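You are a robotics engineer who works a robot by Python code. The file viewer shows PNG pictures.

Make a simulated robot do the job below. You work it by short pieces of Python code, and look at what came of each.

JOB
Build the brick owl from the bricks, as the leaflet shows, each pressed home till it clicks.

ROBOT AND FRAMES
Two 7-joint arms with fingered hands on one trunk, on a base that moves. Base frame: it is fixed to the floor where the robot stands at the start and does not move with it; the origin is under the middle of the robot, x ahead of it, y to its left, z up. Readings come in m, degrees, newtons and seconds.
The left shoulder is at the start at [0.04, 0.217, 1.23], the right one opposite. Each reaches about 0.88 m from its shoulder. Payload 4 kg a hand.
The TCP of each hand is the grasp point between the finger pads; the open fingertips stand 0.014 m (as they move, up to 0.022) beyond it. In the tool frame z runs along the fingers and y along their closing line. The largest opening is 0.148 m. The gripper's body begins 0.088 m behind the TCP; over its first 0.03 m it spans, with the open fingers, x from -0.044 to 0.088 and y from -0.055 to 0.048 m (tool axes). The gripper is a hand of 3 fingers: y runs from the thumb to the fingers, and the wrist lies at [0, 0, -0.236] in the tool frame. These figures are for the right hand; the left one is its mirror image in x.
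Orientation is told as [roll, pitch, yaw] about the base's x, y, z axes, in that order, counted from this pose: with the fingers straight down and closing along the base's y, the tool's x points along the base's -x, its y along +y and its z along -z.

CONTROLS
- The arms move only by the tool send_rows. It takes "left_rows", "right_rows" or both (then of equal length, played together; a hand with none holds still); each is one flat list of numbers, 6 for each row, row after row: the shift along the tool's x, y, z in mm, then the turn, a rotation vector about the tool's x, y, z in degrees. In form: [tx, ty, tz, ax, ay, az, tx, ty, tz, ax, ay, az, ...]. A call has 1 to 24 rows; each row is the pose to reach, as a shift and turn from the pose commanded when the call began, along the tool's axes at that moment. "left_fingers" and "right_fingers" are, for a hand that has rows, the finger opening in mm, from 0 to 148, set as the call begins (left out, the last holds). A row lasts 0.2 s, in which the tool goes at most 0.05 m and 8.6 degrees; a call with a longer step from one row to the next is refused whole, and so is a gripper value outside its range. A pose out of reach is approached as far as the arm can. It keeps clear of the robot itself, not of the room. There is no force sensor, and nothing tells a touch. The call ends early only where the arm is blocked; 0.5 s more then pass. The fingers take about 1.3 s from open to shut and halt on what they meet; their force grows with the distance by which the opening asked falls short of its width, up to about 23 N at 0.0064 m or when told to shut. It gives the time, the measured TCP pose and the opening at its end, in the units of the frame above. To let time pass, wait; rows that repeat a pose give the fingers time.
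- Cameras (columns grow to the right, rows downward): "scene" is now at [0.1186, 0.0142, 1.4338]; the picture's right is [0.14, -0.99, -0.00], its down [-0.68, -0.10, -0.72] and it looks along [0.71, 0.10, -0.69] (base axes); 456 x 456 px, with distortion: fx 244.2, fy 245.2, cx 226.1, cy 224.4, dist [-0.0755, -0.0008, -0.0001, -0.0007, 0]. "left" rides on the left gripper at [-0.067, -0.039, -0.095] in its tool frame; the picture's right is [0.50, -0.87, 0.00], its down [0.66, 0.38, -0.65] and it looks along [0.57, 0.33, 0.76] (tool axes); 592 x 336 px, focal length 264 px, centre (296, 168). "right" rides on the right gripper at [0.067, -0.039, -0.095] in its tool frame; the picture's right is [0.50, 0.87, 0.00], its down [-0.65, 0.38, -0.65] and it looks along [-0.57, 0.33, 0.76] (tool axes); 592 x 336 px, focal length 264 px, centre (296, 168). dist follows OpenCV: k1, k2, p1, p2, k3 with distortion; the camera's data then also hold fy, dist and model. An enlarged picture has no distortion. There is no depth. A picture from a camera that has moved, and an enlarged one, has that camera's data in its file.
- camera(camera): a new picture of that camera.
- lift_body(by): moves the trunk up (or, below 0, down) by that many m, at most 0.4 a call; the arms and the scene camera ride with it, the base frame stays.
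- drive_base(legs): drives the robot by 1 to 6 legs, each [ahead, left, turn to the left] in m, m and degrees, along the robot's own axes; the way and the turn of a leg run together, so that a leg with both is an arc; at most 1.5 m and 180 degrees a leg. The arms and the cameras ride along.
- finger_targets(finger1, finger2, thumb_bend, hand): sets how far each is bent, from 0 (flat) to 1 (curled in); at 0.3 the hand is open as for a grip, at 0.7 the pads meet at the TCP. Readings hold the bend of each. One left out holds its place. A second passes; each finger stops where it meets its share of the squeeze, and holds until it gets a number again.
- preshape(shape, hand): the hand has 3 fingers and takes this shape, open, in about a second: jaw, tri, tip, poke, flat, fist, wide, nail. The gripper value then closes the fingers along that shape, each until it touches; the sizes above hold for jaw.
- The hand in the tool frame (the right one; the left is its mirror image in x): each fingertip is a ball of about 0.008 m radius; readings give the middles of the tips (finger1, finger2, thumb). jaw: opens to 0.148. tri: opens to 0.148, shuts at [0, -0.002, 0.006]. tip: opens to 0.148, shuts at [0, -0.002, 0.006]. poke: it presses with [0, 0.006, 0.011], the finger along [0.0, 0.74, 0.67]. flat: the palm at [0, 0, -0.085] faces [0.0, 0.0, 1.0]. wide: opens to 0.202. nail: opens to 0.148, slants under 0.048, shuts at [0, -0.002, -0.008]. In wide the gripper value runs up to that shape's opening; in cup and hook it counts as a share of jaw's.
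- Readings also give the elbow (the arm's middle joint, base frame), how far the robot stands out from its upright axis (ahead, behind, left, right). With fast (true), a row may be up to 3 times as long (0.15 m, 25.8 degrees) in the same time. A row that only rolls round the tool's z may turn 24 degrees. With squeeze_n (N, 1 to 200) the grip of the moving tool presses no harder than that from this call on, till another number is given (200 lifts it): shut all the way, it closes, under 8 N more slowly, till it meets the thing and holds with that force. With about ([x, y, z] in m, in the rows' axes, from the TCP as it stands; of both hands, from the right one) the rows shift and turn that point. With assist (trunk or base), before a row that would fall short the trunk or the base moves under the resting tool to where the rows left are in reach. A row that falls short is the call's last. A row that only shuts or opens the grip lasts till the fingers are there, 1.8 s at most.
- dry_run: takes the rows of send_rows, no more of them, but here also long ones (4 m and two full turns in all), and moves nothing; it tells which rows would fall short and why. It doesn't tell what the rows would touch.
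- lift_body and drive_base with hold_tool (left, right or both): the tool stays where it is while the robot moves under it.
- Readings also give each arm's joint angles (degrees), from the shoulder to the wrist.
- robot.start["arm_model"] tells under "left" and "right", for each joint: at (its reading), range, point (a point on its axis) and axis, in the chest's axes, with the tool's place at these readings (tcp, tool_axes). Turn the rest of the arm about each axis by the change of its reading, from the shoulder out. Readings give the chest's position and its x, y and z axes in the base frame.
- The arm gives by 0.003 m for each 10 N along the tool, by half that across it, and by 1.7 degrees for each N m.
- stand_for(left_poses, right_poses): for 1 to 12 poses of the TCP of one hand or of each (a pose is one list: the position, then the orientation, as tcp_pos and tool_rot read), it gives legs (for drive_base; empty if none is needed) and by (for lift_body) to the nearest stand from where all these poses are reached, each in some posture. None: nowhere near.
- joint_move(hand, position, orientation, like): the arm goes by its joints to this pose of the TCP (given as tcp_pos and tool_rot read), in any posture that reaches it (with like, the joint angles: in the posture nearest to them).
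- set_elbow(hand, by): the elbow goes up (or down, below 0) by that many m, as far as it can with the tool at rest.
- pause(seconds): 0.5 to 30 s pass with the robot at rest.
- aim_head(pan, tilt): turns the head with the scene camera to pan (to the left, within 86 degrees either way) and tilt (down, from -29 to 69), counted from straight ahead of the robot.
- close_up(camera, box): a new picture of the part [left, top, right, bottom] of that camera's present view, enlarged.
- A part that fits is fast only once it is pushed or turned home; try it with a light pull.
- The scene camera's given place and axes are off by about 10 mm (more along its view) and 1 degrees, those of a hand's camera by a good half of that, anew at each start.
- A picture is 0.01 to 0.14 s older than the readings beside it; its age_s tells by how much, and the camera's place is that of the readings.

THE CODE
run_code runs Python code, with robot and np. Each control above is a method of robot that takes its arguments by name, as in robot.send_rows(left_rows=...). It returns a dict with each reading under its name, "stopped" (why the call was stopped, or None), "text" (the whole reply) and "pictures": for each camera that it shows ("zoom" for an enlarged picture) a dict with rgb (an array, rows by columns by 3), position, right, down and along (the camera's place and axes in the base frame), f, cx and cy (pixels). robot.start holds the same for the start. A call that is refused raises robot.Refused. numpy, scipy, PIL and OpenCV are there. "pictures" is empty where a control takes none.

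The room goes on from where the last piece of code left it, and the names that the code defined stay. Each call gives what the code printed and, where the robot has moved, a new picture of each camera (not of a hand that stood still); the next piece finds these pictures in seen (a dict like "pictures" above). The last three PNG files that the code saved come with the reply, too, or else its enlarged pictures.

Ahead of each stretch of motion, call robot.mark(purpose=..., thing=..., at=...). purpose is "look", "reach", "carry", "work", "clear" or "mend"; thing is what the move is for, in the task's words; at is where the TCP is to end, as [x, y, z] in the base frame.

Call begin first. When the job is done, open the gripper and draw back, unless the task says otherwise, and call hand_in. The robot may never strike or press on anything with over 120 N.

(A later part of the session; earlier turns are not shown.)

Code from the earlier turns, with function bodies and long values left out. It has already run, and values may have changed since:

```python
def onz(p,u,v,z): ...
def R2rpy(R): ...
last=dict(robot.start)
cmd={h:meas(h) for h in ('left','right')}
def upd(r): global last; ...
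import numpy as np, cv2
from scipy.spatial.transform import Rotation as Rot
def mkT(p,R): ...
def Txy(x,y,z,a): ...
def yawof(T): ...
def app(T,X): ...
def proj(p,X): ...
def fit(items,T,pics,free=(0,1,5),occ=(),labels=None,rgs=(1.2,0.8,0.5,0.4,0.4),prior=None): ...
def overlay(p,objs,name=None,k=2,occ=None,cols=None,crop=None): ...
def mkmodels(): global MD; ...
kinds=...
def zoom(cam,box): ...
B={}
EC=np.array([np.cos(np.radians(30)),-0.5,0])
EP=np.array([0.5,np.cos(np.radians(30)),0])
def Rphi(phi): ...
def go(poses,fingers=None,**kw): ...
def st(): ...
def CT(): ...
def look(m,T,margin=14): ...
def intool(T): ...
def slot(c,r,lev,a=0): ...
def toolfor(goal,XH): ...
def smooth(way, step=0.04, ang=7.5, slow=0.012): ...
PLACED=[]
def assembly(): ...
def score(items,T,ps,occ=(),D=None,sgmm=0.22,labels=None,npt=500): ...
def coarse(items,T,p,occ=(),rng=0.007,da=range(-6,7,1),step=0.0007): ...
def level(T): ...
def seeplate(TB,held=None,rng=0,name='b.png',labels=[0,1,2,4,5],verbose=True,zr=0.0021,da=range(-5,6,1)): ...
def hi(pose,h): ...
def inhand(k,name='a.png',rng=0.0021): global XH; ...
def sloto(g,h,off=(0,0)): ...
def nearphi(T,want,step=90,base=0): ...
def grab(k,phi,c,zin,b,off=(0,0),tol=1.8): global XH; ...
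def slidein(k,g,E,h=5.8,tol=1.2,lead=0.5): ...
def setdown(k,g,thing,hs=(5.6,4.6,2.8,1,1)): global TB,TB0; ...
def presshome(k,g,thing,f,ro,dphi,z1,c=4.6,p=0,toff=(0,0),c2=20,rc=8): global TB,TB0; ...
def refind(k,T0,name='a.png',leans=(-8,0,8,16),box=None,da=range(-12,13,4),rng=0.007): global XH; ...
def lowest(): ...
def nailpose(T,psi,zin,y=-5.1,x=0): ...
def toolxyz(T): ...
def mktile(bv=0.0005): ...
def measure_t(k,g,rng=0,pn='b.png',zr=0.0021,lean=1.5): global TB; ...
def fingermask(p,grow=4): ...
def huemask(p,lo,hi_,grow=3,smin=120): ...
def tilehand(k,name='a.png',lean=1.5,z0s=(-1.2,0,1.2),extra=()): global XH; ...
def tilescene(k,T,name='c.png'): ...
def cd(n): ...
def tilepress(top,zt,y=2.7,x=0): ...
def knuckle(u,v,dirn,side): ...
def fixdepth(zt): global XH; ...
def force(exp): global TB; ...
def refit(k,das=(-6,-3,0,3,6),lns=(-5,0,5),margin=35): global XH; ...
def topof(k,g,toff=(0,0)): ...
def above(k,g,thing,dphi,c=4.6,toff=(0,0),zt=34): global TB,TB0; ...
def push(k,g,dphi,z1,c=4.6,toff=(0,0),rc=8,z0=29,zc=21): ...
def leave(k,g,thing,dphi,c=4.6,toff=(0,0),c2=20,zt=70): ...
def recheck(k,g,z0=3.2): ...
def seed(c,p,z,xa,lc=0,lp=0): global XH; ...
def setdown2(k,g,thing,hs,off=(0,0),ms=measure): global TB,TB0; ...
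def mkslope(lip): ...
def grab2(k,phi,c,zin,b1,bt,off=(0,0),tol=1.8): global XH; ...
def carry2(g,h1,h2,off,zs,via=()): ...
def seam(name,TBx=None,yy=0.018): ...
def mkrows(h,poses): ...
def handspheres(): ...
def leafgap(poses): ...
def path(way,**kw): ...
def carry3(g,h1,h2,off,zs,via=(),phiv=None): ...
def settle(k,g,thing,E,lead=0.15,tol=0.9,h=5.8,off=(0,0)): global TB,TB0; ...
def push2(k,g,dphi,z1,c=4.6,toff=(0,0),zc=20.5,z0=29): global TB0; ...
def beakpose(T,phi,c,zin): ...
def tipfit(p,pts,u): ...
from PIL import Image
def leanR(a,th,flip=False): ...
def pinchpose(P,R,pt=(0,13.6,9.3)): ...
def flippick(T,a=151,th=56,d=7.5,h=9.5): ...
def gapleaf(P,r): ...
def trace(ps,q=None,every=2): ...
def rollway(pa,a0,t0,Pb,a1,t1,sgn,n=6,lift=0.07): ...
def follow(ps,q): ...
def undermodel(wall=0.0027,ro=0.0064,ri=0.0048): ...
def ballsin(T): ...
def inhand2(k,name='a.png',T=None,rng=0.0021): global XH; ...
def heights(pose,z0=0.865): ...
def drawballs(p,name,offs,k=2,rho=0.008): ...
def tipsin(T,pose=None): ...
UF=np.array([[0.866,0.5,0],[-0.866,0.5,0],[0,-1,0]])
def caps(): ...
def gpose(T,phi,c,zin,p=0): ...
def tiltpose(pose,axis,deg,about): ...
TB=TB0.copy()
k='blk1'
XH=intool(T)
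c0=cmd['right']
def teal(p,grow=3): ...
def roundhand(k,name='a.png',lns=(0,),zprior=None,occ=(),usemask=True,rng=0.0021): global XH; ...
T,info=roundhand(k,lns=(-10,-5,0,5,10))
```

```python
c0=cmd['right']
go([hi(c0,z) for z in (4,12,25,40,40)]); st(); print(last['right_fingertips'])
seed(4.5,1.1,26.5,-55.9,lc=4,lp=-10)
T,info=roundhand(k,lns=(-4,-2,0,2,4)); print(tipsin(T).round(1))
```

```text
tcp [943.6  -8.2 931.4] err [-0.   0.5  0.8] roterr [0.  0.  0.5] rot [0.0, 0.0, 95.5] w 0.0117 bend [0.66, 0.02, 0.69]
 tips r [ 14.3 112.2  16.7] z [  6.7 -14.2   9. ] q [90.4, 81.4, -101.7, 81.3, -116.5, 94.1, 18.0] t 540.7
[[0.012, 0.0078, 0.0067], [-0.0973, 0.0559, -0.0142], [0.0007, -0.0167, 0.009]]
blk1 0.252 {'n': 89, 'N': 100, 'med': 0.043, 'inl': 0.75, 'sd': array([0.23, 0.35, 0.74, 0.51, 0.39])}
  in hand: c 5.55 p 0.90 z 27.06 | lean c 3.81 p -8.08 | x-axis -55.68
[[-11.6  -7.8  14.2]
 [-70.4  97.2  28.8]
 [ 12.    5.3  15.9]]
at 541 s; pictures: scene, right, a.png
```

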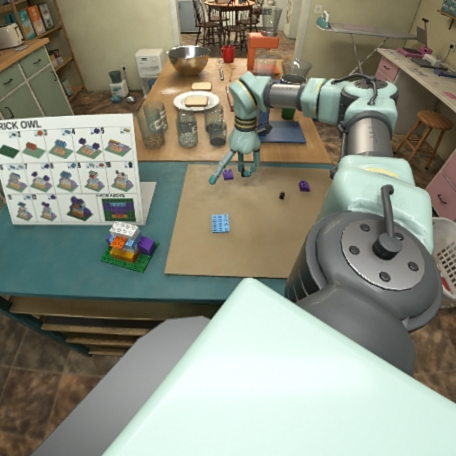

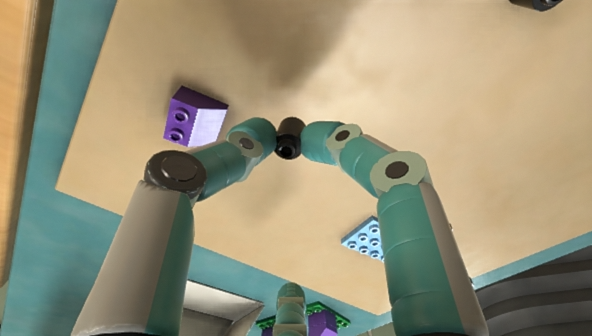

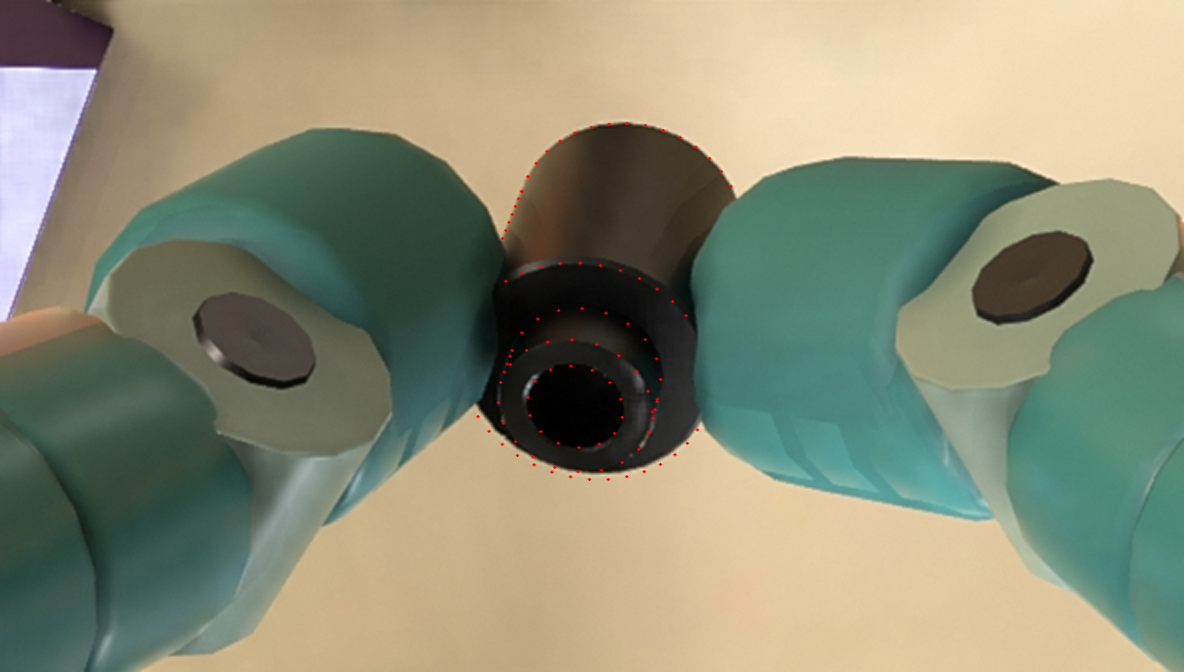

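```python
def boxdist(P,c,h):
    return np.linalg.norm(np.maximum(np.abs(P-c)-h,0),axis=-1)
def fingergaps(pose,rho=9.5):
    Ti=np.linalg.inv(TB)@mkT(*pose); out=[]
    for u,t in zip(UF,np.array(last['right_fingertips'])):
        r=t@u*1000; s=np.radians(np.interp(r,[8,36,82,114],[50,38,5,-45]))
        a=t+u*0.0015+[0,0,0.0043]; pts=[a+x*(u*np.sin(s)+[0,0,-np.cos(s)]) for x in (0,0.007,0.014,0.021)]
        pts+=[pts[-1]+(u*0.04+[0,0,-0.09]-pts[-1])*x for x in (0.15,0.3,0.5)]
        P=app(Ti,np.array(pts)); best=(99,None)
        for nm,L in PLACED:
            m=MD[kinds[nm]]; Q=app(np.linalg.inv(L),P)
            d=boxdist(Q,np.array([0,0,m.h/2]),np.array([m.a,m.b,m.h/2])).min()
            for sx,sy in m.studs:
                d=min(d,np.hypot(np.maximum(np.hypot(Q[:,0]-sx,Q[:,1]-sy)-0.0047,0),np.maximum(Q[:,2]-m.h-0.0043,0)).min())
            if d*1000-rho<best[0]: best=(round(d*1000-rho,1),nm)
        out.append(best)
    return out
def phiof(pose):
    v=pose[1]@EC; return np.degrees(np.arctan2(v[1],v[0]))
def roundg(c,r,lev,phi):
    ys=np.arange(-180,180,1.0)
    e=[abs((phiof(toolfor(slot(c,r,lev,y),XH))-phi+180)%360-180) for y in ys]
    return (c,r,lev,float(ys[int(np.argmin(e))]))
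TB=level(TB)
for ph in (150,155,160,165,170):
    gg=roundg(2,2,3,ph)
    print(ph,gg,[fingergaps(toolfor(sloto(gg,h),XH)) for h in (3.5,1.5)])
```

```text
150 (2, 2, 3, -47.0) [[(np.float64(-0.4), 'w24a'), (np.float64(61.7), 'w24a'), (np.float64(-0.3), 'oplate')], [(np.float64(-0.4), 'w24a'), (np.float64(60.5), 'w24a'), (np.float64(-2.2), 'oplate')]]
155 (2, 2, 3, -42.0) [[(np.float64(0.6), 'w24a'), (np.float64(62.3), 'w24a'), (np.float64(-0.5), 'oplate')], [(np.float64(0.6), 'w24a'), (np.float64(61.0), 'w24a'), (np.float64(-2.5), 'oplate')]]
160 (2, 2, 3, -37.0) [[(np.float64(1.6), 'w24a'), (np.float64(62.3), 'w24a'), (np.float64(-0.5), 'oplate')], [(np.float64(1.6), 'w24a'), (np.float64(61.0), 'w24a'), (np.float64(-2.5), 'oplate')]]
165 (2, 2, 3, -32.0) [[(np.float64(2.6), 'w24a'), (np.float64(62.3), 'w24a'), (np.float64(-0.5), 'oplate')], [(np.float64(2.6), 'w24a'), (np.float64(60.9), 'w24a'), (np.float64(-2.5), 'oplate')]]
170 (2, 2, 3, -27.0) [[(np.float64(3.5), 'w24a'), (np.float64(62.2), 'w24a'), (np.float64(-0.5), 'oplate')], [(np.float64(3.5), 'w24a'), (np.float64(60.8), 'w24a'), (np.float64(-2.5), 'oplate')]]
at 541 s; pictures: none, as the robot has not moved
```

```python
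g=roundg(2,2,3,166); print(g)
b=toolfor(sloto(g,30,(-2,-5)),XH); c_=toolfor(sloto(g,12,(-1.5,-2.5)),XH)
print(b[0],R2rpy(b[1]))
way=[(np.array([0.90,0.015,0.965]),Rphi(-20)),(np.array([0.82,0.06,0.982]),Rphi(40)),(np.array([0.735,0.14,0.985]),Rphi(100)),(np.array([0.685,0.245,0.985]),Rphi(145)),b,c_]
ps=smooth([cmd['right']]+way); print(len(ps),leafgap(ps))
r=robot.dry_run(right_rows=mkrows('right',ps[::2]+[ps[-1]])); print(r['text'][:300])
q=trace(ps,every=4)
print(min(min(x[0] for x in fingergaps(p)) for p in ps))
```

```text
(2, 2, 3, -31.0)
[0.7005 0.3375 0.9757] [ -8.945   -0.7403 -43.7643]
33 19
every row is in reach
right fingertips at the last pose, as now bent (base frame): [[0.696, 0.348, 0.951], [0.811, 0.31, 0.966], [0.689, 0.323, 0.952]]
0 [ 0.935 -0.004  0.937] W [ 0.935 -0.004  1.173] gap 215 318 [ 114.   79. -132.   83. -109.   87.   16.] 0.0
4 [0.9   0.015 0.964] W [0.9   0.015 1.2  ] gap 202 265 [ 117.   82. -128.   93. -115.   95.   -7.] 0.0
8 [0.863 0.036 0.973] W [0.863 0.036 1.209] gap 192 202 [ 117.   82. -125.  102. -118.   98.  -27.] 0.0
12 [0.825 0.057 0.981] W [0.825 0.057 1.217] gap 189 143 [ 114.   81. -120.  110. -120.  100.  -47.] 0.0
16 [0.786 0.092 0.983] W [0.786 0.092 1.219] gap 182 99 [ 106.   77. -111.  116. -120.  101.  -65.] 0.0
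20 [0.747 0.129 0.985] W [0.747 0.129 1.221] gap 184 128 [ 101.   71. -105.  121. -121.  101.  -82.] 0.0
24 [0.713 0.186 0.985] W [0.713 0.186 1.221] gap 184 185 [  97.   61. -101.  120. -121.  101. -101.] 0.0
28 [0.687 0.257 0.984] W [0.69 0.26 1.22] gap 190 236 [  95.   49.  -99.  112. -119.  101. -124.] 0.0
32 [0.703 0.336 0.958] W [0.726 0.365 1.191] gap 145 218 [  95.   33. -106.   84. -108.  100. -156.] 0.0
6.3
at 541 s; pictures: scene
```

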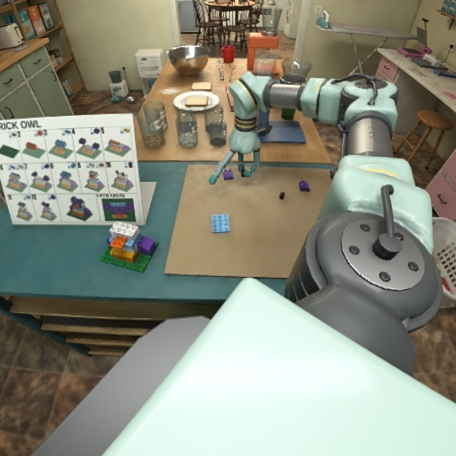

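```python
robot.mark(purpose='carry',thing='black round brick (left eye)',at=[float(v) for v in toolfor(slot(*g),XH)[0]])
go(ps+[ps[-1]]*2); st()
def measure_r(k,g,rng=0,pn='b.png',name='a.png',zr=0.0021,lns=(0,),zprior=0.6):
    global TB
    T=CT()@XH
    TB=seeplate(TB,(MD['round'],T),rng=rng,name=None,zr=zr)
    occ=[(mm,TB@To) for mm,To in assembly()[1:]]
    T,info=roundhand(k,name=name,lns=lns,zprior=zprior,usemask=False,rng=0.0011)
    if pn: TB=seeplate(TB,(MD['round'],T),rng=0,name=pn,zr=0.0007,verbose=False)
    E=np.linalg.inv(slot(g[0],g[1],g[2],0))@T@Txy(0,0,0,-g[3])
    print('  round vs slot: mm',(E[:3,3]*1000).round(2),'axis lean deg (x,y)',np.degrees(E[:2,2]).round(2))
    return T,E
T,E=measure_r(k,g,rng=0.008)
p=zoom('scene',[70,170,190,290]); Image.fromarray(p['rgb']).resize((1000,1000),Image.LANCZOS).save('c.png')
```

```text
tcp [701.2 335.9 959.3] err [-1.6 -0.4  1.6] roterr [-0.08 -0.01 -0.04] rot [-9.0, -0.8, -43.8] w 0.0096 bend [0.67, 0.02, 0.66]
 tips r [ 12.8 112.2  15.6] z [  6.1 -14.2   5.7] q [98.4, 33.1, -110.4, 86.0, -104.0, 96.4, -154.5] t 549.3
plate [695.56 306.86 856.71] [  -0.07    0.08 -106.74]
   {'n': 5564, 'N': 5746, 'med': 0.104, 'inl': 0.64, 'sd': array([0.01, 0.02, 0.04, 0.02, 0.02, 0.01]), 'score': 0.287}
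blk1 0.115 {'n': 73, 'N': 108, 'med': 0.092, 'inl': 0.44, 'sd': array([0.27, 0.2 , 0.57, 0.51, 0.53])}
  in hand: c 6.50 p 1.48 z 26.97 | lean c 5.09 p -8.02 | x-axis -55.68
  round vs slot: mm [-3.66 -1.79 11.1 ] axis lean deg (x,y) [-0.09 -1.34]
at 549 s; pictures: scene, right, a.png, b.png, c.png
```

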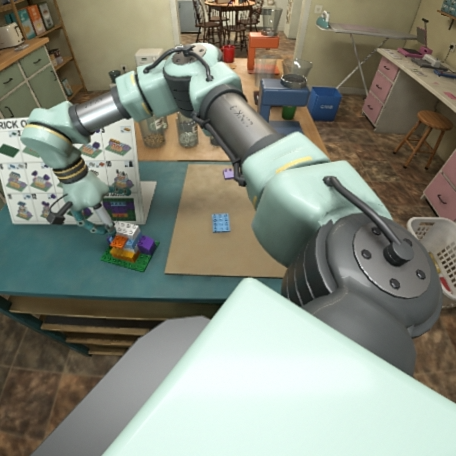

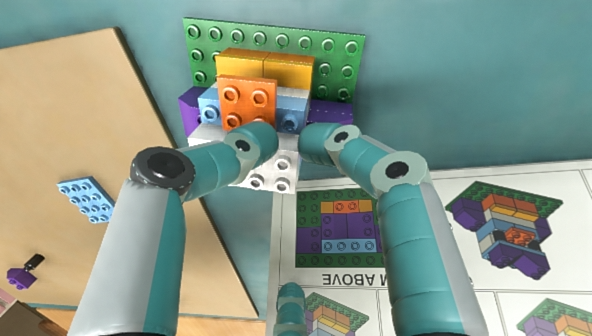

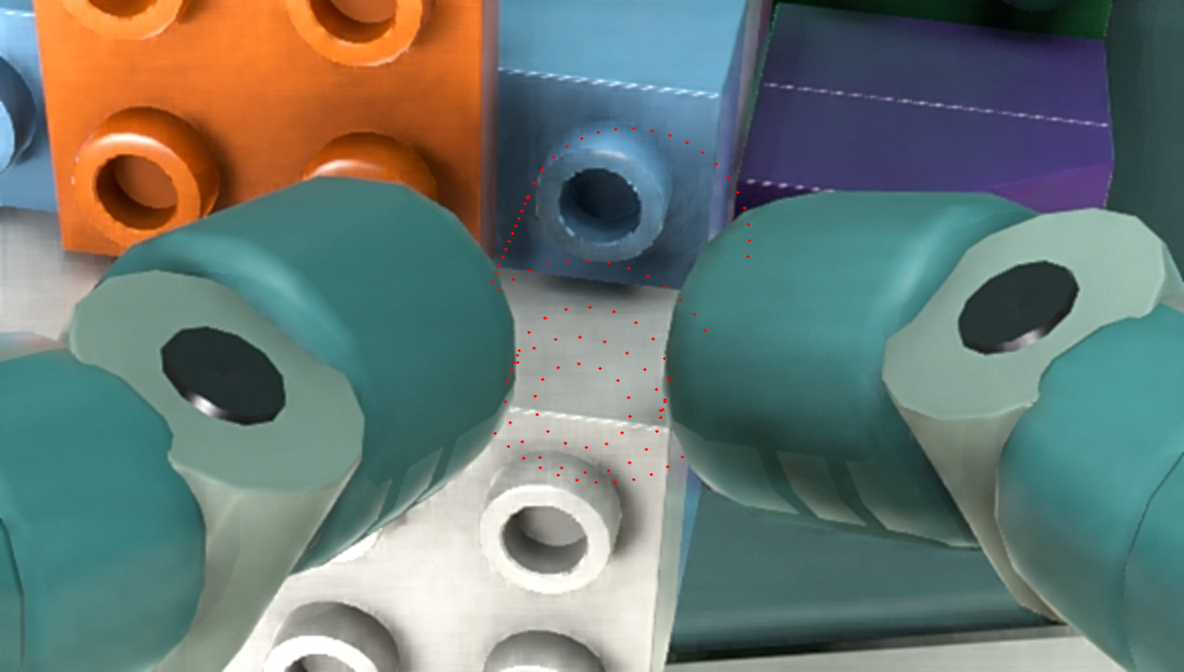

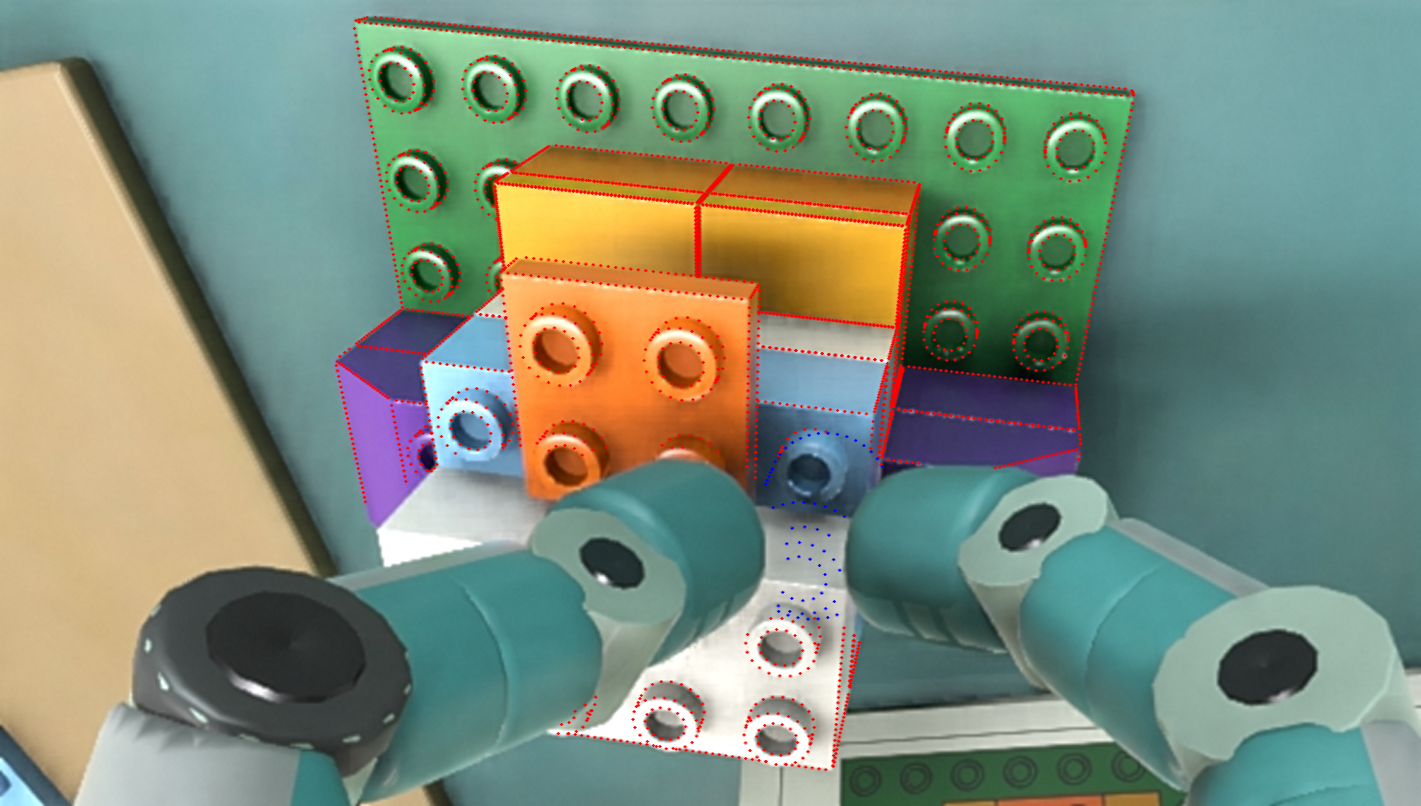

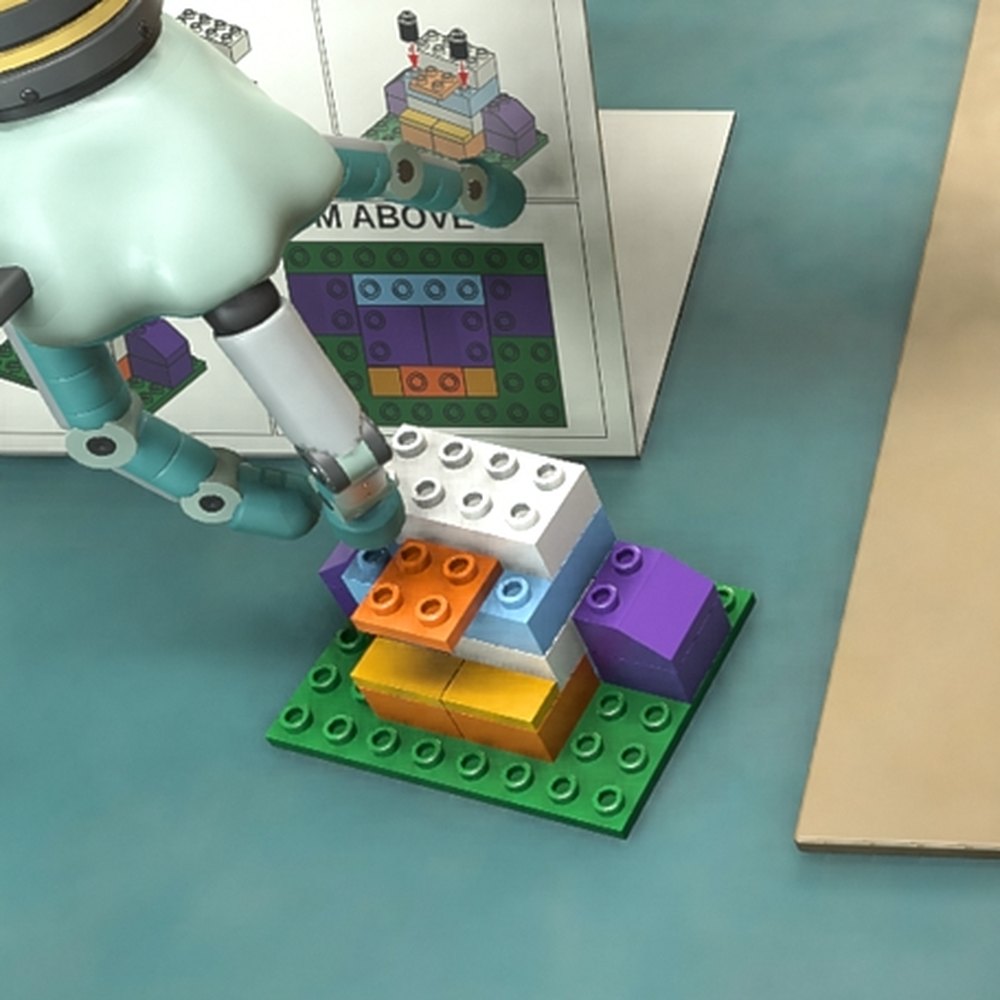

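```python
r=robot.camera(camera='scene')
from PIL import Image
Image.fromarray(r['pictures']['scene']['rgb']).resize((912,912)).save('s_full.png')
z=robot.close_up(camera='scene',box=[190,135,270,215])
Image.fromarray(z['pictures']['zoom']['rgb']).save('s_z.png')
print(z['pictures']['zoom']['rgb'].shape)
print({k:v for k,v in r.items() if k not in('pictures','text')})
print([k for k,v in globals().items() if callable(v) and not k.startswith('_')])
```

```text
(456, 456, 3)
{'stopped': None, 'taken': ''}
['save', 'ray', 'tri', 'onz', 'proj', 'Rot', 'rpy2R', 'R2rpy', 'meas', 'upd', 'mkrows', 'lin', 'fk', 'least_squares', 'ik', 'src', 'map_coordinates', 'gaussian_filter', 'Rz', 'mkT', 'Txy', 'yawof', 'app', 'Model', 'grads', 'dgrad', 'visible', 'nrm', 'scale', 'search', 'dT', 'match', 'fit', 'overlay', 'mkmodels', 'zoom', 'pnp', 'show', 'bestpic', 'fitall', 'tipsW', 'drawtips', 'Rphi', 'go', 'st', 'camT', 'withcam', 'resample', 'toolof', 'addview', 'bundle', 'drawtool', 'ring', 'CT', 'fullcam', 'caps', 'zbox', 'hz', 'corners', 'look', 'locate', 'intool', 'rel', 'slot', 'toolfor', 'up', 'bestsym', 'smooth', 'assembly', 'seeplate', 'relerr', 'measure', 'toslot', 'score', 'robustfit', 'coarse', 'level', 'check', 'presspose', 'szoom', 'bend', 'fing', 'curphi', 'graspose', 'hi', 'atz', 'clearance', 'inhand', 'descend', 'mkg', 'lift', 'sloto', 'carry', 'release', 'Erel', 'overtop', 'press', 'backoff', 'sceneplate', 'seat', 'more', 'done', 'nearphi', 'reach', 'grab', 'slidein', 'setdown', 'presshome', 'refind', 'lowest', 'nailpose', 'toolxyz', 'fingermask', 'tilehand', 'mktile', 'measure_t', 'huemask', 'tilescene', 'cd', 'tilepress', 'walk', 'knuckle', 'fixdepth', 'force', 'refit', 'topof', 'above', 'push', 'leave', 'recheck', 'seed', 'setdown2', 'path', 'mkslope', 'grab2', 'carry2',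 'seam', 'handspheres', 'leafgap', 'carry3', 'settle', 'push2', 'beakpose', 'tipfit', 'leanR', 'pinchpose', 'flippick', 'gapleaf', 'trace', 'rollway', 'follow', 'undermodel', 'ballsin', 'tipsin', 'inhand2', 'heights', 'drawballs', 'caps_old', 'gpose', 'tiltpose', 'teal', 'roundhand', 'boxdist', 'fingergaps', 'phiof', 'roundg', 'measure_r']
at 549 s; pictures: s_full.png, s_z.png
```

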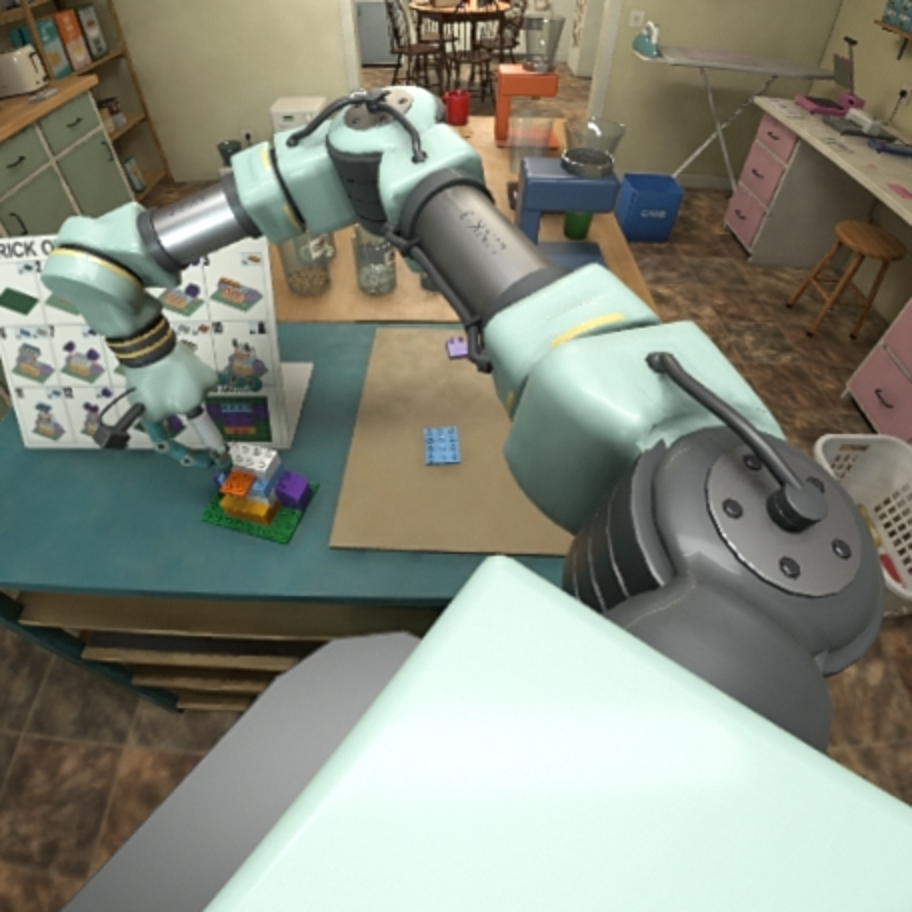

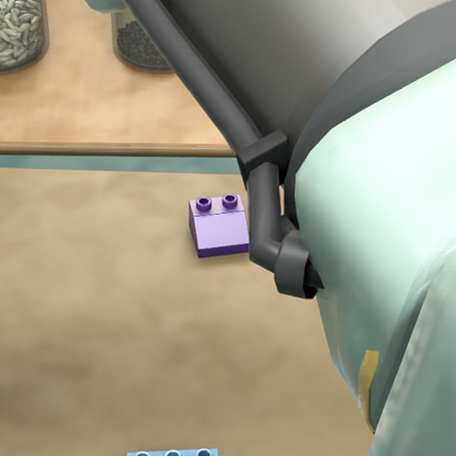

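```python
r=robot.camera(camera='right')
Image.fromarray(r['pictures']['right']['rgb']).resize((1184,672)).save('h_full.png')
z=robot.close_up(camera='scene',box=[70,180,190,300])
Image.fromarray(z['pictures']['zoom']['rgb']).resize((912,912)).save('s_z.png')
print({k:(np.round(v[:3,3],4),round(yawof(v),1)) for k,v in B.items()})
print(PLACED)
```

```text
{'b23a': (array([0.9883, 0.1297, 0.8642]), np.float64(85.0)), 'slopeA': (array([0.9903, 0.0349, 0.8643]), np.float64(-170.2)), 'oplate': (array([0.8849, 0.0807, 0.8636]), np.float64(43.4)), 'blk1': (array([ 0.9486, -0.0152,  0.8634]), np.float64(0.9)), 'w24a': (array([ 0.9588, -0.096 ,  0.8636]), np.float64(115.4)), 'b23b': (array([ 0.9906, -0.2717,  0.8642]), np.float64(26.9)), 'slopeB': (array([ 0.929, -0.217,  0.864]), np.float64(-92.5)), 'tile1': (array([0.8637, 0.1201, 0.8623]), np.float64(124.7)), 'slopeC': (array([0.8517, 0.0175, 0.863 ]), np.float64(148.8)), 'o22': (array([ 0.8635, -0.0672,  0.8636]), np.float64(75.0)), 'blk2': (array([ 0.8877, -0.1353,  0.8649]), np.float64(0.9)), 'slopeD': (array([0.7844, 0.1472, 0.8631]), np.float64(-9.1)), 'b34': (array([0.7819, 0.0624, 0.8649]), np.float64(2.7)), 'p22a': (array([ 0.7871, -0.1217,  0.8638]), np.float64(54.7)), 'b24': (array([ 0.7736, -0.1529,  0.8638]), np.float64(26.0)), 'p22b': (array([0.6534, 0.1445, 0.8633]), np.float64(65.4)), 'b14': (array([0.6881, 0.0002, 0.8645]), np.float64(48.2)), 'tile2': (array([ 0.6523, -0.0926,  0.8634]), np.float64(34.4)), 'w24b': (array([ 0.6826, -0.2301,  0.8642]), np.float64(81.4)), 'o22b': (array([ 0.9014, -0.2973,  0.8637]), np.float64(64.2))}
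[('o22', array([[-1.    , -0.    , -0.    , -0.016 ],
       [ 0.    , -1.    ,  0.    , -0.016 ],
       [ 0.    , -0.    ,  1.    ,  0.0058],
       [ 0.    ,  0.    ,  0.    ,  1.    ]])), ('o22b', array([[-1.    , -0.    ,  0.    ,  0.016 ],
       [ 0.    , -1.    , -0.    , -0.016 ],
       [ 0.    , -0.    ,  1.    ,  0.0058],
       [ 0.    ,  0.    ,  0.    ,  1.    ]])), ('b24', array([[-1.    , -0.    ,  0.    ,  0.    ],
       [ 0.    , -1.    ,  0.    ,  0.016 ],
       [-0.    , -0.    ,  1.    ,  0.0058],
       [ 0.    ,  0.    ,  0.    ,  1.    ]])), ('p22b', array([[ 0.    ,  1.    , -0.    , -0.048 ],
       [-1.    ,  0.    , -0.    ,  0.016 ],
       [-0.    ,  0.    ,  1.    ,  0.0058],
       [ 0.    ,  0.    ,  0.    ,  1.    ]])), ('p22a', array([[ 0.    , -1.    , -0.    ,  0.048 ],
       [ 1.    ,  0.    ,  0.    ,  0.016 ],
       [-0.    ,  0.    ,  1.    ,  0.0058],
       [ 0.    ,  0.    ,  0.    ,  1.    ]])), ('tile1', array([[-1.   , -0.   ,  0.   , -0.016],
       [ 0.   , -1.   , -0.   , -0.024],
       [ 0.   , -0.   ,  1.   ,  0.025],
       [ 0.   ,  0.   ,  0.   ,  1.   ]])), ('tile2', array([[-1.   , -0.   , -0.   ,  0.016],
       [ 0.   , -1.   ,  0.   , -0.024],
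       [-0.   ,  0.   ,  1.   ,  0.025],
       [ 0.   ,  0.   ,  0.   ,  1.   ]])), ('b14', array([[-1.   , -0.   ,  0.   ,  0.   ],
       [ 0.   , -1.   ,  0.   ,  0.024],
       [-0.   ,  0.   ,  1.   ,  0.025],
       [ 0.   ,  0.   ,  0.   ,  1.   ]])), ('w24b', array([[-1.   , -0.   ,  0.   ,  0.   ],
       [ 0.   , -1.   ,  0.   , -0.   ],
       [-0.   , -0.   ,  1.   ,  0.025],
       [ 0.   ,  0.   ,  0.   ,  1.   ]])), ('slopeC', array([[-1.   , -0.   ,  0.   , -0.048],
       [ 0.   , -1.   , -0.   ,  0.016],
       [ 0.   ,  0.   ,  1.   ,  0.025],
       [ 0.   ,  0.   ,  0.   ,  1.   ]])), ('slopeD', array([[ 1.   ,  0.   ,  0.   ,  0.048],
       [-0.   ,  1.   , -0.   ,  0.016],
       [-0.   , -0.   ,  1.   ,  0.025],
       [ 0.   ,  0.   ,  0.   ,  1.   ]])), ('b23a', array([[-1.    , -0.    , -0.    , -0.016 ],
       [ 0.    , -1.    ,  0.    ,  0.008 ],
       [ 0.    ,  0.    ,  1.    ,  0.0442],
       [ 0.    ,  0.    ,  0.    ,  1.    ]])), ('b23b', array([[-1.    , -0.    ,  0.    ,  0.016 ],
       [ 0.    , -1.    ,  0.    ,  0.008 ],
       [ 0.    , -0.    ,  1.    ,  0.0442],
       [ 0.    ,  0.    ,  0.    ,  1.    ]])), ('oplate', array([[ 0.    , -1.    , -0.    , -0.    ],
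       [ 1.    ,  0.    , -0.    , -0.016 ],
       [ 0.    ,  0.    ,  1.    ,  0.0634],
       [ 0.    ,  0.    ,  0.    ,  1.    ]])), ('w24a', array([[-1.    , -0.    ,  0.    ,  0.    ],
       [ 0.    , -1.    ,  0.    ,  0.016 ],
       [ 0.    ,  0.    ,  1.    ,  0.0634],
       [ 0.    ,  0.    ,  0.    ,  1.    ]]))]
at 549 s; pictures: h_full.png, s_z.png
```

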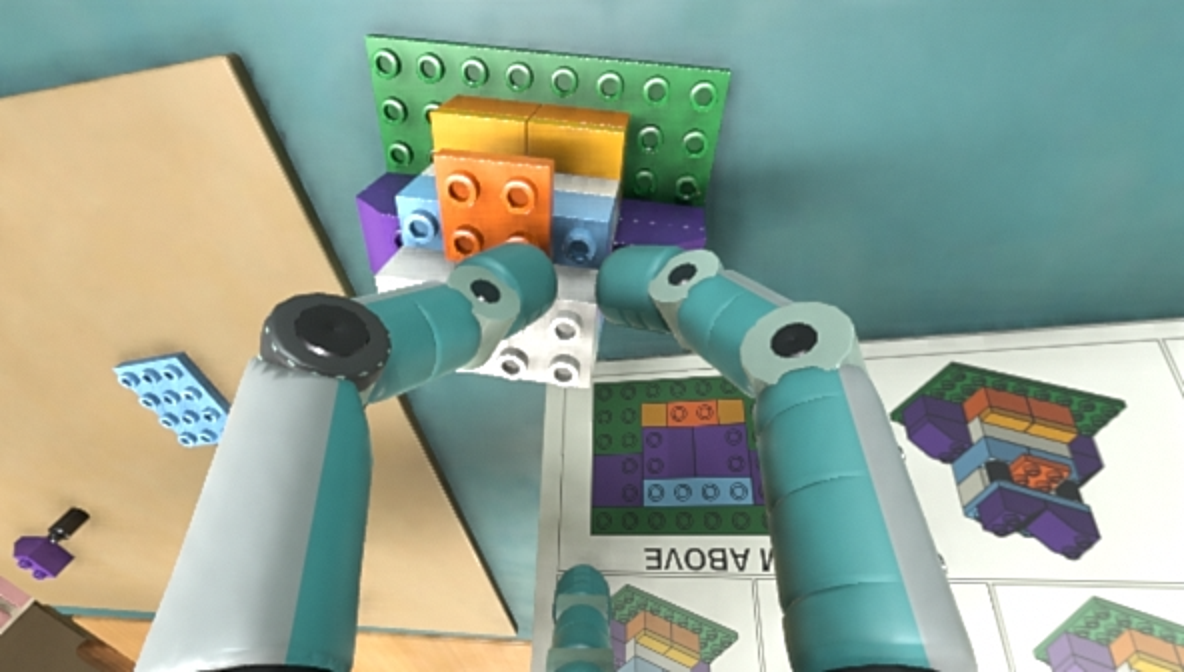

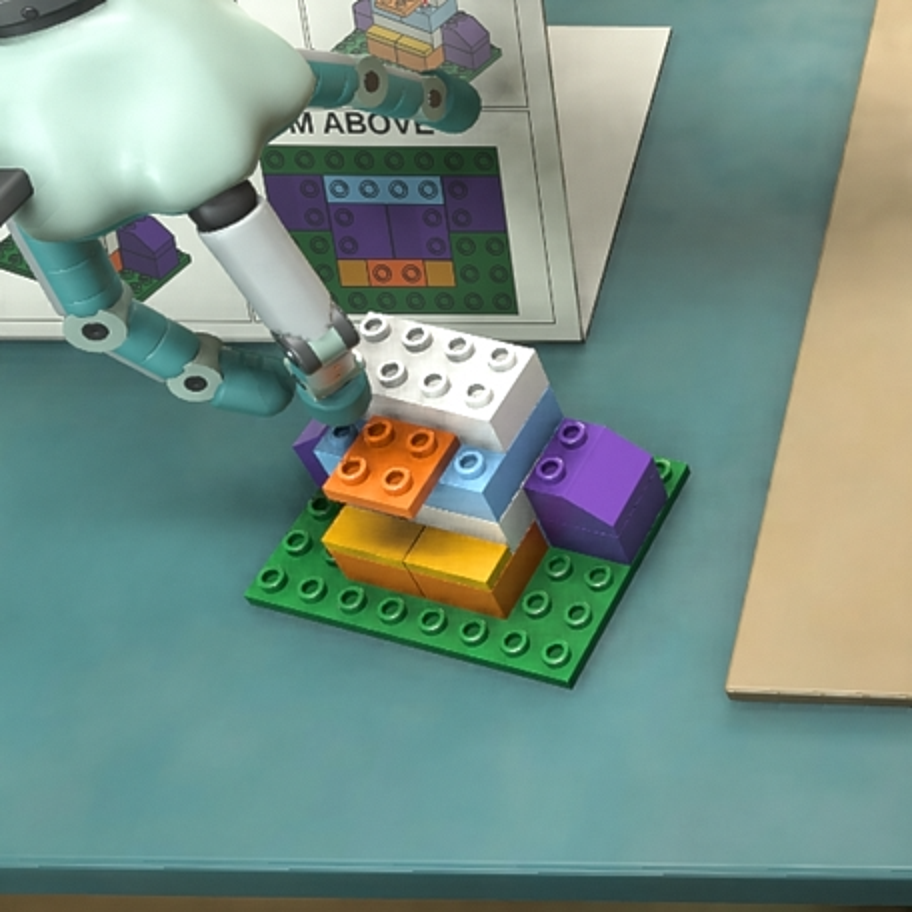

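```python
z=robot.close_up(camera='right',box=[0,230,99,300])
pz=z['pictures']['zoom']
Image.fromarray(pz['rgb']).resize((pz['rgb'].shape[1]*2,pz['rgb'].shape[0]*2)).save('h_z.png')
print(pz['rgb'].shape)
p=r['pictures']['right']
import inspect
for k in ['slopeA','slopeB','blk1','blk2','b34']:
    print(k, proj(p,B[k][:3,3]))
print(onz(p,35,261,0.872), onz(p,22,278,0.875))
```

```text
(336, 592, 3)
slopeA [169.5829 290.3896]
slopeB [ 31.7659 269.7166]
blk1 [130.7382 275.5696]
blk2 [ 47.1977 254.8341]
b34 [100.7128 196.5325]
[ 0.8931 -0.1591  0.872 ] [ 0.9368 -0.2352  0.875 ]
at 549 s; pictures: h_z.png
```

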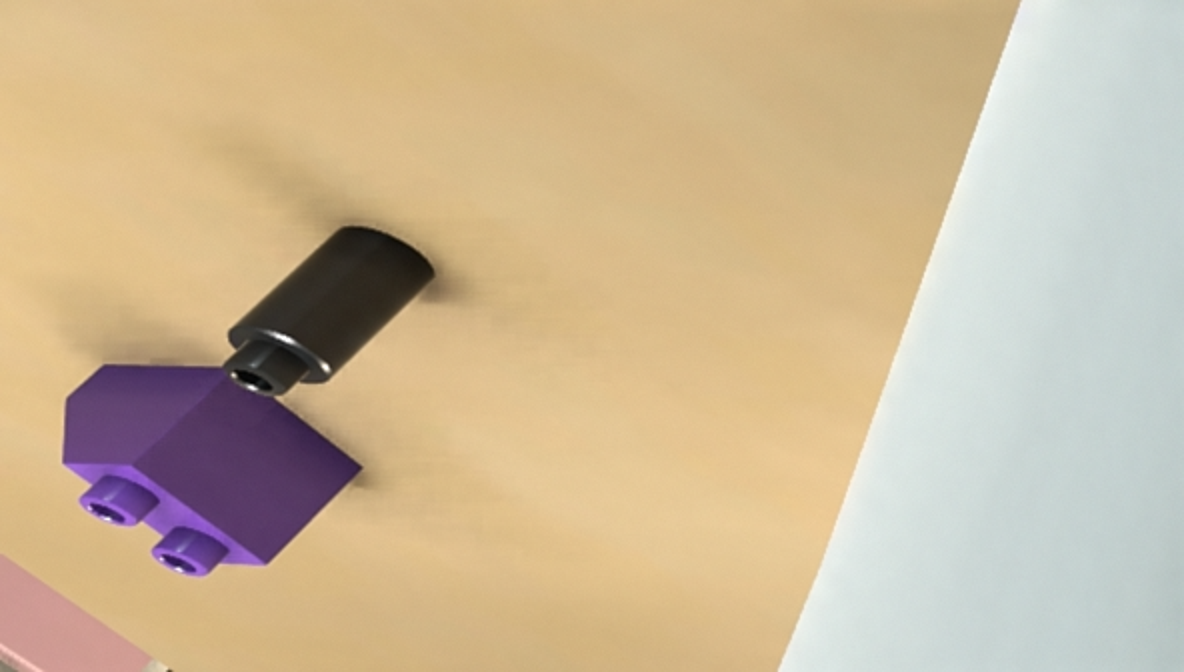

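```python
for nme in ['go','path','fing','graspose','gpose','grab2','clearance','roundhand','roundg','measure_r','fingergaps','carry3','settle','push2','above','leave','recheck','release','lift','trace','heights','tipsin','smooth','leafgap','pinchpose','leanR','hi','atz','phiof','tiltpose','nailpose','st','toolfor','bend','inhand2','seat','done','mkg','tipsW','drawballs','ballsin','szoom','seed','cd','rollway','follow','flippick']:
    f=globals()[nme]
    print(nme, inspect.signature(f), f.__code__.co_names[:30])
ps=robot.camera(camera='scene')['pictures']['scene']
print(proj(ps,B['blk1'][:3,3]))
st()
```

```text
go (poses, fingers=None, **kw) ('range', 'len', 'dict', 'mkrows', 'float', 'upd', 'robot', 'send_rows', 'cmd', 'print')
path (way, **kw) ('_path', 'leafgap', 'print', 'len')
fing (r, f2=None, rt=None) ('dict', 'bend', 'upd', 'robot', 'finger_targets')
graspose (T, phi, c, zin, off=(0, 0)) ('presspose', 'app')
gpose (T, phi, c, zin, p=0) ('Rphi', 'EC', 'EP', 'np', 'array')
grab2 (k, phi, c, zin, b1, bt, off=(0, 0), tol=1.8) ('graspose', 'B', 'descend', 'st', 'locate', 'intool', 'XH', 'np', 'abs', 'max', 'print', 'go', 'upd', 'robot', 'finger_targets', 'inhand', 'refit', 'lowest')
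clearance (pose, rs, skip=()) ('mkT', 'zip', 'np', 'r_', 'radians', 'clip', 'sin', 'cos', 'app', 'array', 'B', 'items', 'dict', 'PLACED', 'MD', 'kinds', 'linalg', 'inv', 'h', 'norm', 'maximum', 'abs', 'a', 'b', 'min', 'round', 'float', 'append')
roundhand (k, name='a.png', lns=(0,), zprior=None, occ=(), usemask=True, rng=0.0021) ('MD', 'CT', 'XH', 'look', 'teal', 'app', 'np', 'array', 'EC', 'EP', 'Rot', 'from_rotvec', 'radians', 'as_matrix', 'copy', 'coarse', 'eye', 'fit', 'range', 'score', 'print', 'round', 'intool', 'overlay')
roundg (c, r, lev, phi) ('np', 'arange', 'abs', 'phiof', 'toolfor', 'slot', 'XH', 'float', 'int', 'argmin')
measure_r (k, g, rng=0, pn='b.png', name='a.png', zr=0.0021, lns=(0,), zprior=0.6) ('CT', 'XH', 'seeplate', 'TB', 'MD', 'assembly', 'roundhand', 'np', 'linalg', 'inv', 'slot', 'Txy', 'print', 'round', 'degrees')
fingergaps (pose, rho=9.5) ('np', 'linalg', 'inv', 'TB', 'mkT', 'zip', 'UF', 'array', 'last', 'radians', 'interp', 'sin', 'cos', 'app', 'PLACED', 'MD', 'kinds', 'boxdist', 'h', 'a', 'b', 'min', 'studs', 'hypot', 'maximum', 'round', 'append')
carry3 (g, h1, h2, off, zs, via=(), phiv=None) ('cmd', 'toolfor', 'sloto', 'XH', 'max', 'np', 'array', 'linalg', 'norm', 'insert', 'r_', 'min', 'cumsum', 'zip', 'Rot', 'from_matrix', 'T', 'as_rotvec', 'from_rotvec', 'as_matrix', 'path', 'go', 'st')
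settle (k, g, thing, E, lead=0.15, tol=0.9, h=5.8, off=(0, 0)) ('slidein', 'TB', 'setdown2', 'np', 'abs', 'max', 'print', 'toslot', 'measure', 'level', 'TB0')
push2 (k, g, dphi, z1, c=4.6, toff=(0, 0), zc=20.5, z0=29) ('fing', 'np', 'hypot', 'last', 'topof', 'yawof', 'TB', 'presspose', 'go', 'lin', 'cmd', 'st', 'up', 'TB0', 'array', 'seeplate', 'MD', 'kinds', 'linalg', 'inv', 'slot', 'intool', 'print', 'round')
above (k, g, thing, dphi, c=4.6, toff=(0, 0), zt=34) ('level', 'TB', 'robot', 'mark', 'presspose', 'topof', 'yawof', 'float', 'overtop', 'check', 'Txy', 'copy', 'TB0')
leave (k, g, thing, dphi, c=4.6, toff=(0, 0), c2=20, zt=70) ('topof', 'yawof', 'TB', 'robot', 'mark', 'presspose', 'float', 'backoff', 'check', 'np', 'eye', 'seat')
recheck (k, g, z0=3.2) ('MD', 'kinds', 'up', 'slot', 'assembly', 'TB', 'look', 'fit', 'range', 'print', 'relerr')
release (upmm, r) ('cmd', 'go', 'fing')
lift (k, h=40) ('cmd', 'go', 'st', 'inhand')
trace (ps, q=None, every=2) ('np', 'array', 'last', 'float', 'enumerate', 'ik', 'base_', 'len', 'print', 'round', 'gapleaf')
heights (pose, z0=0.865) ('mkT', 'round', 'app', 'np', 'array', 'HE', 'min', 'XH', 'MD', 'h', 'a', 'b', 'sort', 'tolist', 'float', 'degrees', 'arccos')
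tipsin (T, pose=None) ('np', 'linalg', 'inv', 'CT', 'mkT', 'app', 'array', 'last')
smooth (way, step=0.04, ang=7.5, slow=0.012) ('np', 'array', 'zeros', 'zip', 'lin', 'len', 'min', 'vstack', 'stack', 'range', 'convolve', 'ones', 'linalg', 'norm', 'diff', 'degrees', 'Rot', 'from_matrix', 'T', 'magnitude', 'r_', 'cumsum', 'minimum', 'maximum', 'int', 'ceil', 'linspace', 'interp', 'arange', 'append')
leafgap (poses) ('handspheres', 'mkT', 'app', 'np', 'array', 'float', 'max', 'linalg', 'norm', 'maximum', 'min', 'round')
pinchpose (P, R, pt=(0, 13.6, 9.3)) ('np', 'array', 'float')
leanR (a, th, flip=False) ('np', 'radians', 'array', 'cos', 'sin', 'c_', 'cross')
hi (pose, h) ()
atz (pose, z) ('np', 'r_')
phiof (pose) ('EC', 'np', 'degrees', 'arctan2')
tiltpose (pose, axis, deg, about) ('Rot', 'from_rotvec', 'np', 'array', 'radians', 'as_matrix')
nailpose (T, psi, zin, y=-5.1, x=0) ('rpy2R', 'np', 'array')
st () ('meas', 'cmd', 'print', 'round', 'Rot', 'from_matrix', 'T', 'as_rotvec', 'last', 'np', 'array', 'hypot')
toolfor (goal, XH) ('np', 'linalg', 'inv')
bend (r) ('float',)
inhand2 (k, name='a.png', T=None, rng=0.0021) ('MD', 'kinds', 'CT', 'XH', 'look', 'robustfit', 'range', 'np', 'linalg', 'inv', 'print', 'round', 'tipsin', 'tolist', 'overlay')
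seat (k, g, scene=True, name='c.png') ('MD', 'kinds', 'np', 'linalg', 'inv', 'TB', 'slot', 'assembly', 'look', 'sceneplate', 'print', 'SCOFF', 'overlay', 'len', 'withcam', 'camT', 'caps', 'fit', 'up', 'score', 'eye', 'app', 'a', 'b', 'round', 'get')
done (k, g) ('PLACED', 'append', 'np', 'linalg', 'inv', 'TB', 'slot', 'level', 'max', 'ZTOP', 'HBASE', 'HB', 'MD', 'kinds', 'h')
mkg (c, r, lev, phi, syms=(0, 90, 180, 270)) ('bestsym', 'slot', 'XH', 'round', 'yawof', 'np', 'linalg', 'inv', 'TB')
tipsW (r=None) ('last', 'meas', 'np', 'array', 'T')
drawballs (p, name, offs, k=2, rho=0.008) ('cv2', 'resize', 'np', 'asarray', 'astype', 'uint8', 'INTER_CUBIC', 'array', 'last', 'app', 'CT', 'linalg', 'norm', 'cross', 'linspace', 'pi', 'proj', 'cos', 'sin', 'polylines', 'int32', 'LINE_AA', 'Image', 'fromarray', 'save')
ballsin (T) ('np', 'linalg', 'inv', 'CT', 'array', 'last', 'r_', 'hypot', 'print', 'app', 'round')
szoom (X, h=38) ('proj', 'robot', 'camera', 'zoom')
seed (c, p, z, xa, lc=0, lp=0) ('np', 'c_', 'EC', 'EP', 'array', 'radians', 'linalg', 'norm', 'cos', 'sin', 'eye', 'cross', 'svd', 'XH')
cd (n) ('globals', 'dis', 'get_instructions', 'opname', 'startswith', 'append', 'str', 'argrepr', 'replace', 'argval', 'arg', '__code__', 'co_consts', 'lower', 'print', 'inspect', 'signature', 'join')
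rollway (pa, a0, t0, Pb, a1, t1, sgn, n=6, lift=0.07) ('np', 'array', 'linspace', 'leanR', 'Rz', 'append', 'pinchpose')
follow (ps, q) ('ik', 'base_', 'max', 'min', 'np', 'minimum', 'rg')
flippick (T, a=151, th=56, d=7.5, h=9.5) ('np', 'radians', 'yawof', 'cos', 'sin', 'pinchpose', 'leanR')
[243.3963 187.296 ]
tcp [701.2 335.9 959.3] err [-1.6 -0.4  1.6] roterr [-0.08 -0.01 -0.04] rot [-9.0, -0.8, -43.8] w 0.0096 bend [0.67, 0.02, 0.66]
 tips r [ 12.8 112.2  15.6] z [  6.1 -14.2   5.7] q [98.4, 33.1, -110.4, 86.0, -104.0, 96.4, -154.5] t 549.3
at 549 s; pictures: none, as the robot has not moved
```

```python
cd('path'); cd('gpose'); cd('graspose'); cd('presspose'); cd('Rphi')
print(EC,EP)
p0=cmd
print(type(cmd),cmd)
def P(x,y,z,phi): return (np.array([x,y,z]),Rphi(phi))
way=[(np.array([0.700,0.325,0.995]),Rphi(155)),P(0.75,0.20,1.02,120),P(0.86,0.06,1.02,80)]
ps,ok=path(way)
print(ok,len(ps))
```

```text
path (way, **kw) : _path + NULL way tuple1 map0 kw dict_merge call_function_ex unpack_sequence ->('ps', 'ok'); leafgap + NULL ps call1 ->gp_; print + NULL 'rows' len + NULL ps call1 'leaflet gap' gp_ call4 ; ps, ok copy to_bool pop_jump_if_false ; gp_ 12 > tuple2 return_value 

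gpose (T, phi, c, zin, p=0) : Rphi + NULL phi call1 ->('R', 'T'); None 3 slice2 3 tuple2 [] R EC c * EP p * + np .array 0 0 zin list3 call1 + @ 0.001 * - R tuple2 return_value 

graspose (T, phi, c, zin, off=(0, 0)) : presspose + NULL app + NULL T, off 0 [] 0.001 * off 1 [] 0.001 * 0 list3 call2 phi, c zin call4 return_value 

presspose (g, phi, c, zt, p=0) : Rphi + NULL phi call1 ->('R', 'g'); R EC c * EP p * + np .array 0 0 zt list3 call1 + @ 0.001 * - R tuple2 return_value 

Rphi (phi) : rpy2R + NULL 0 0 phi 150 + list3 call1 return_value 

[ 0.866 -0.5    0.   ] [0.5   0.866 0.   ]
<class 'dict'> {'left': (array([0.36 , 0.43 , 1.093]), array([[-1.    , -0.    , -0.0017],
       [-0.    ,  1.    , -0.0017],
       [ 0.0017, -0.0017, -1.    ]])), 'right': (array([0.7028, 0.3363, 0.9577]), array([[-0.7221,  0.6847, -0.0983],
       [ 0.6916,  0.712 , -0.1211],
       [-0.0129, -0.1555, -0.9878]]))}
rows 14 leaflet gap 29
True 14
at 549 s; pictures: scene
```

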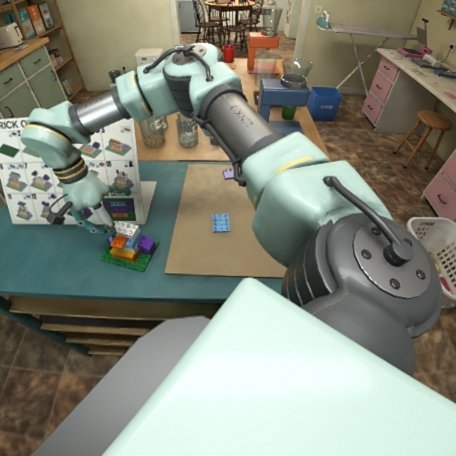

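```python
robot.mark(purpose='mend',thing='dropped black round brick',at=[0.86,0.06,1.02])
go(ps); st()
```

```text
tcp [ 859.3   58.7 1020.7] err [-0.7 -1.3  0.7] roterr [0.06 0.08 0.  ] rot [-0.1, 0.0, -130.0] w 0.0096 bend [0.67, 0.02, 0.66]
 tips r [ 12.8 112.2  15.6] z [  6.1 -14.2   5.7] q [112.3, 79.9, -110.1, 102.2, -121.7, 110.6, -102.3] t 552.7
at 553 s; pictures: scene, right
```

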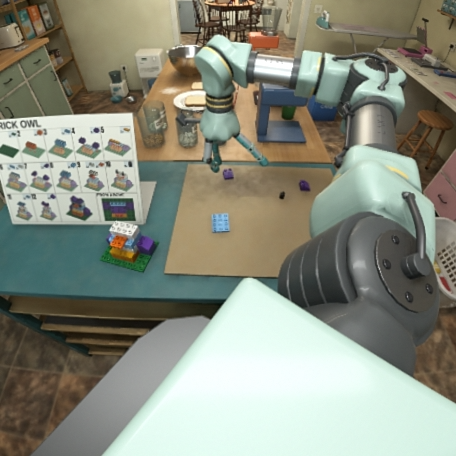

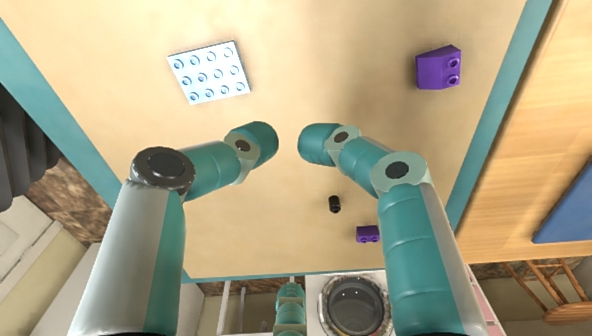

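```python
def zs(cam,box,name,k=2):
    z=robot.close_up(camera=cam,box=box)['pictures']['zoom']
    Image.fromarray(z['rgb']).resize((z['rgb'].shape[1]*k,z['rgb'].shape[0]*k),Image.BICUBIC).save(name)
    return z
zs('scene',[0,130,180,310],'a.png'); zs('scene',[150,130,340,320],'b.png')
r=robot.camera(camera='right');Image.fromarray(r['pictures']['right']['rgb']).resize((1184,672)).save('c.png')
```

```text
at 553 s; pictures: a.png, b.png, c.png
```

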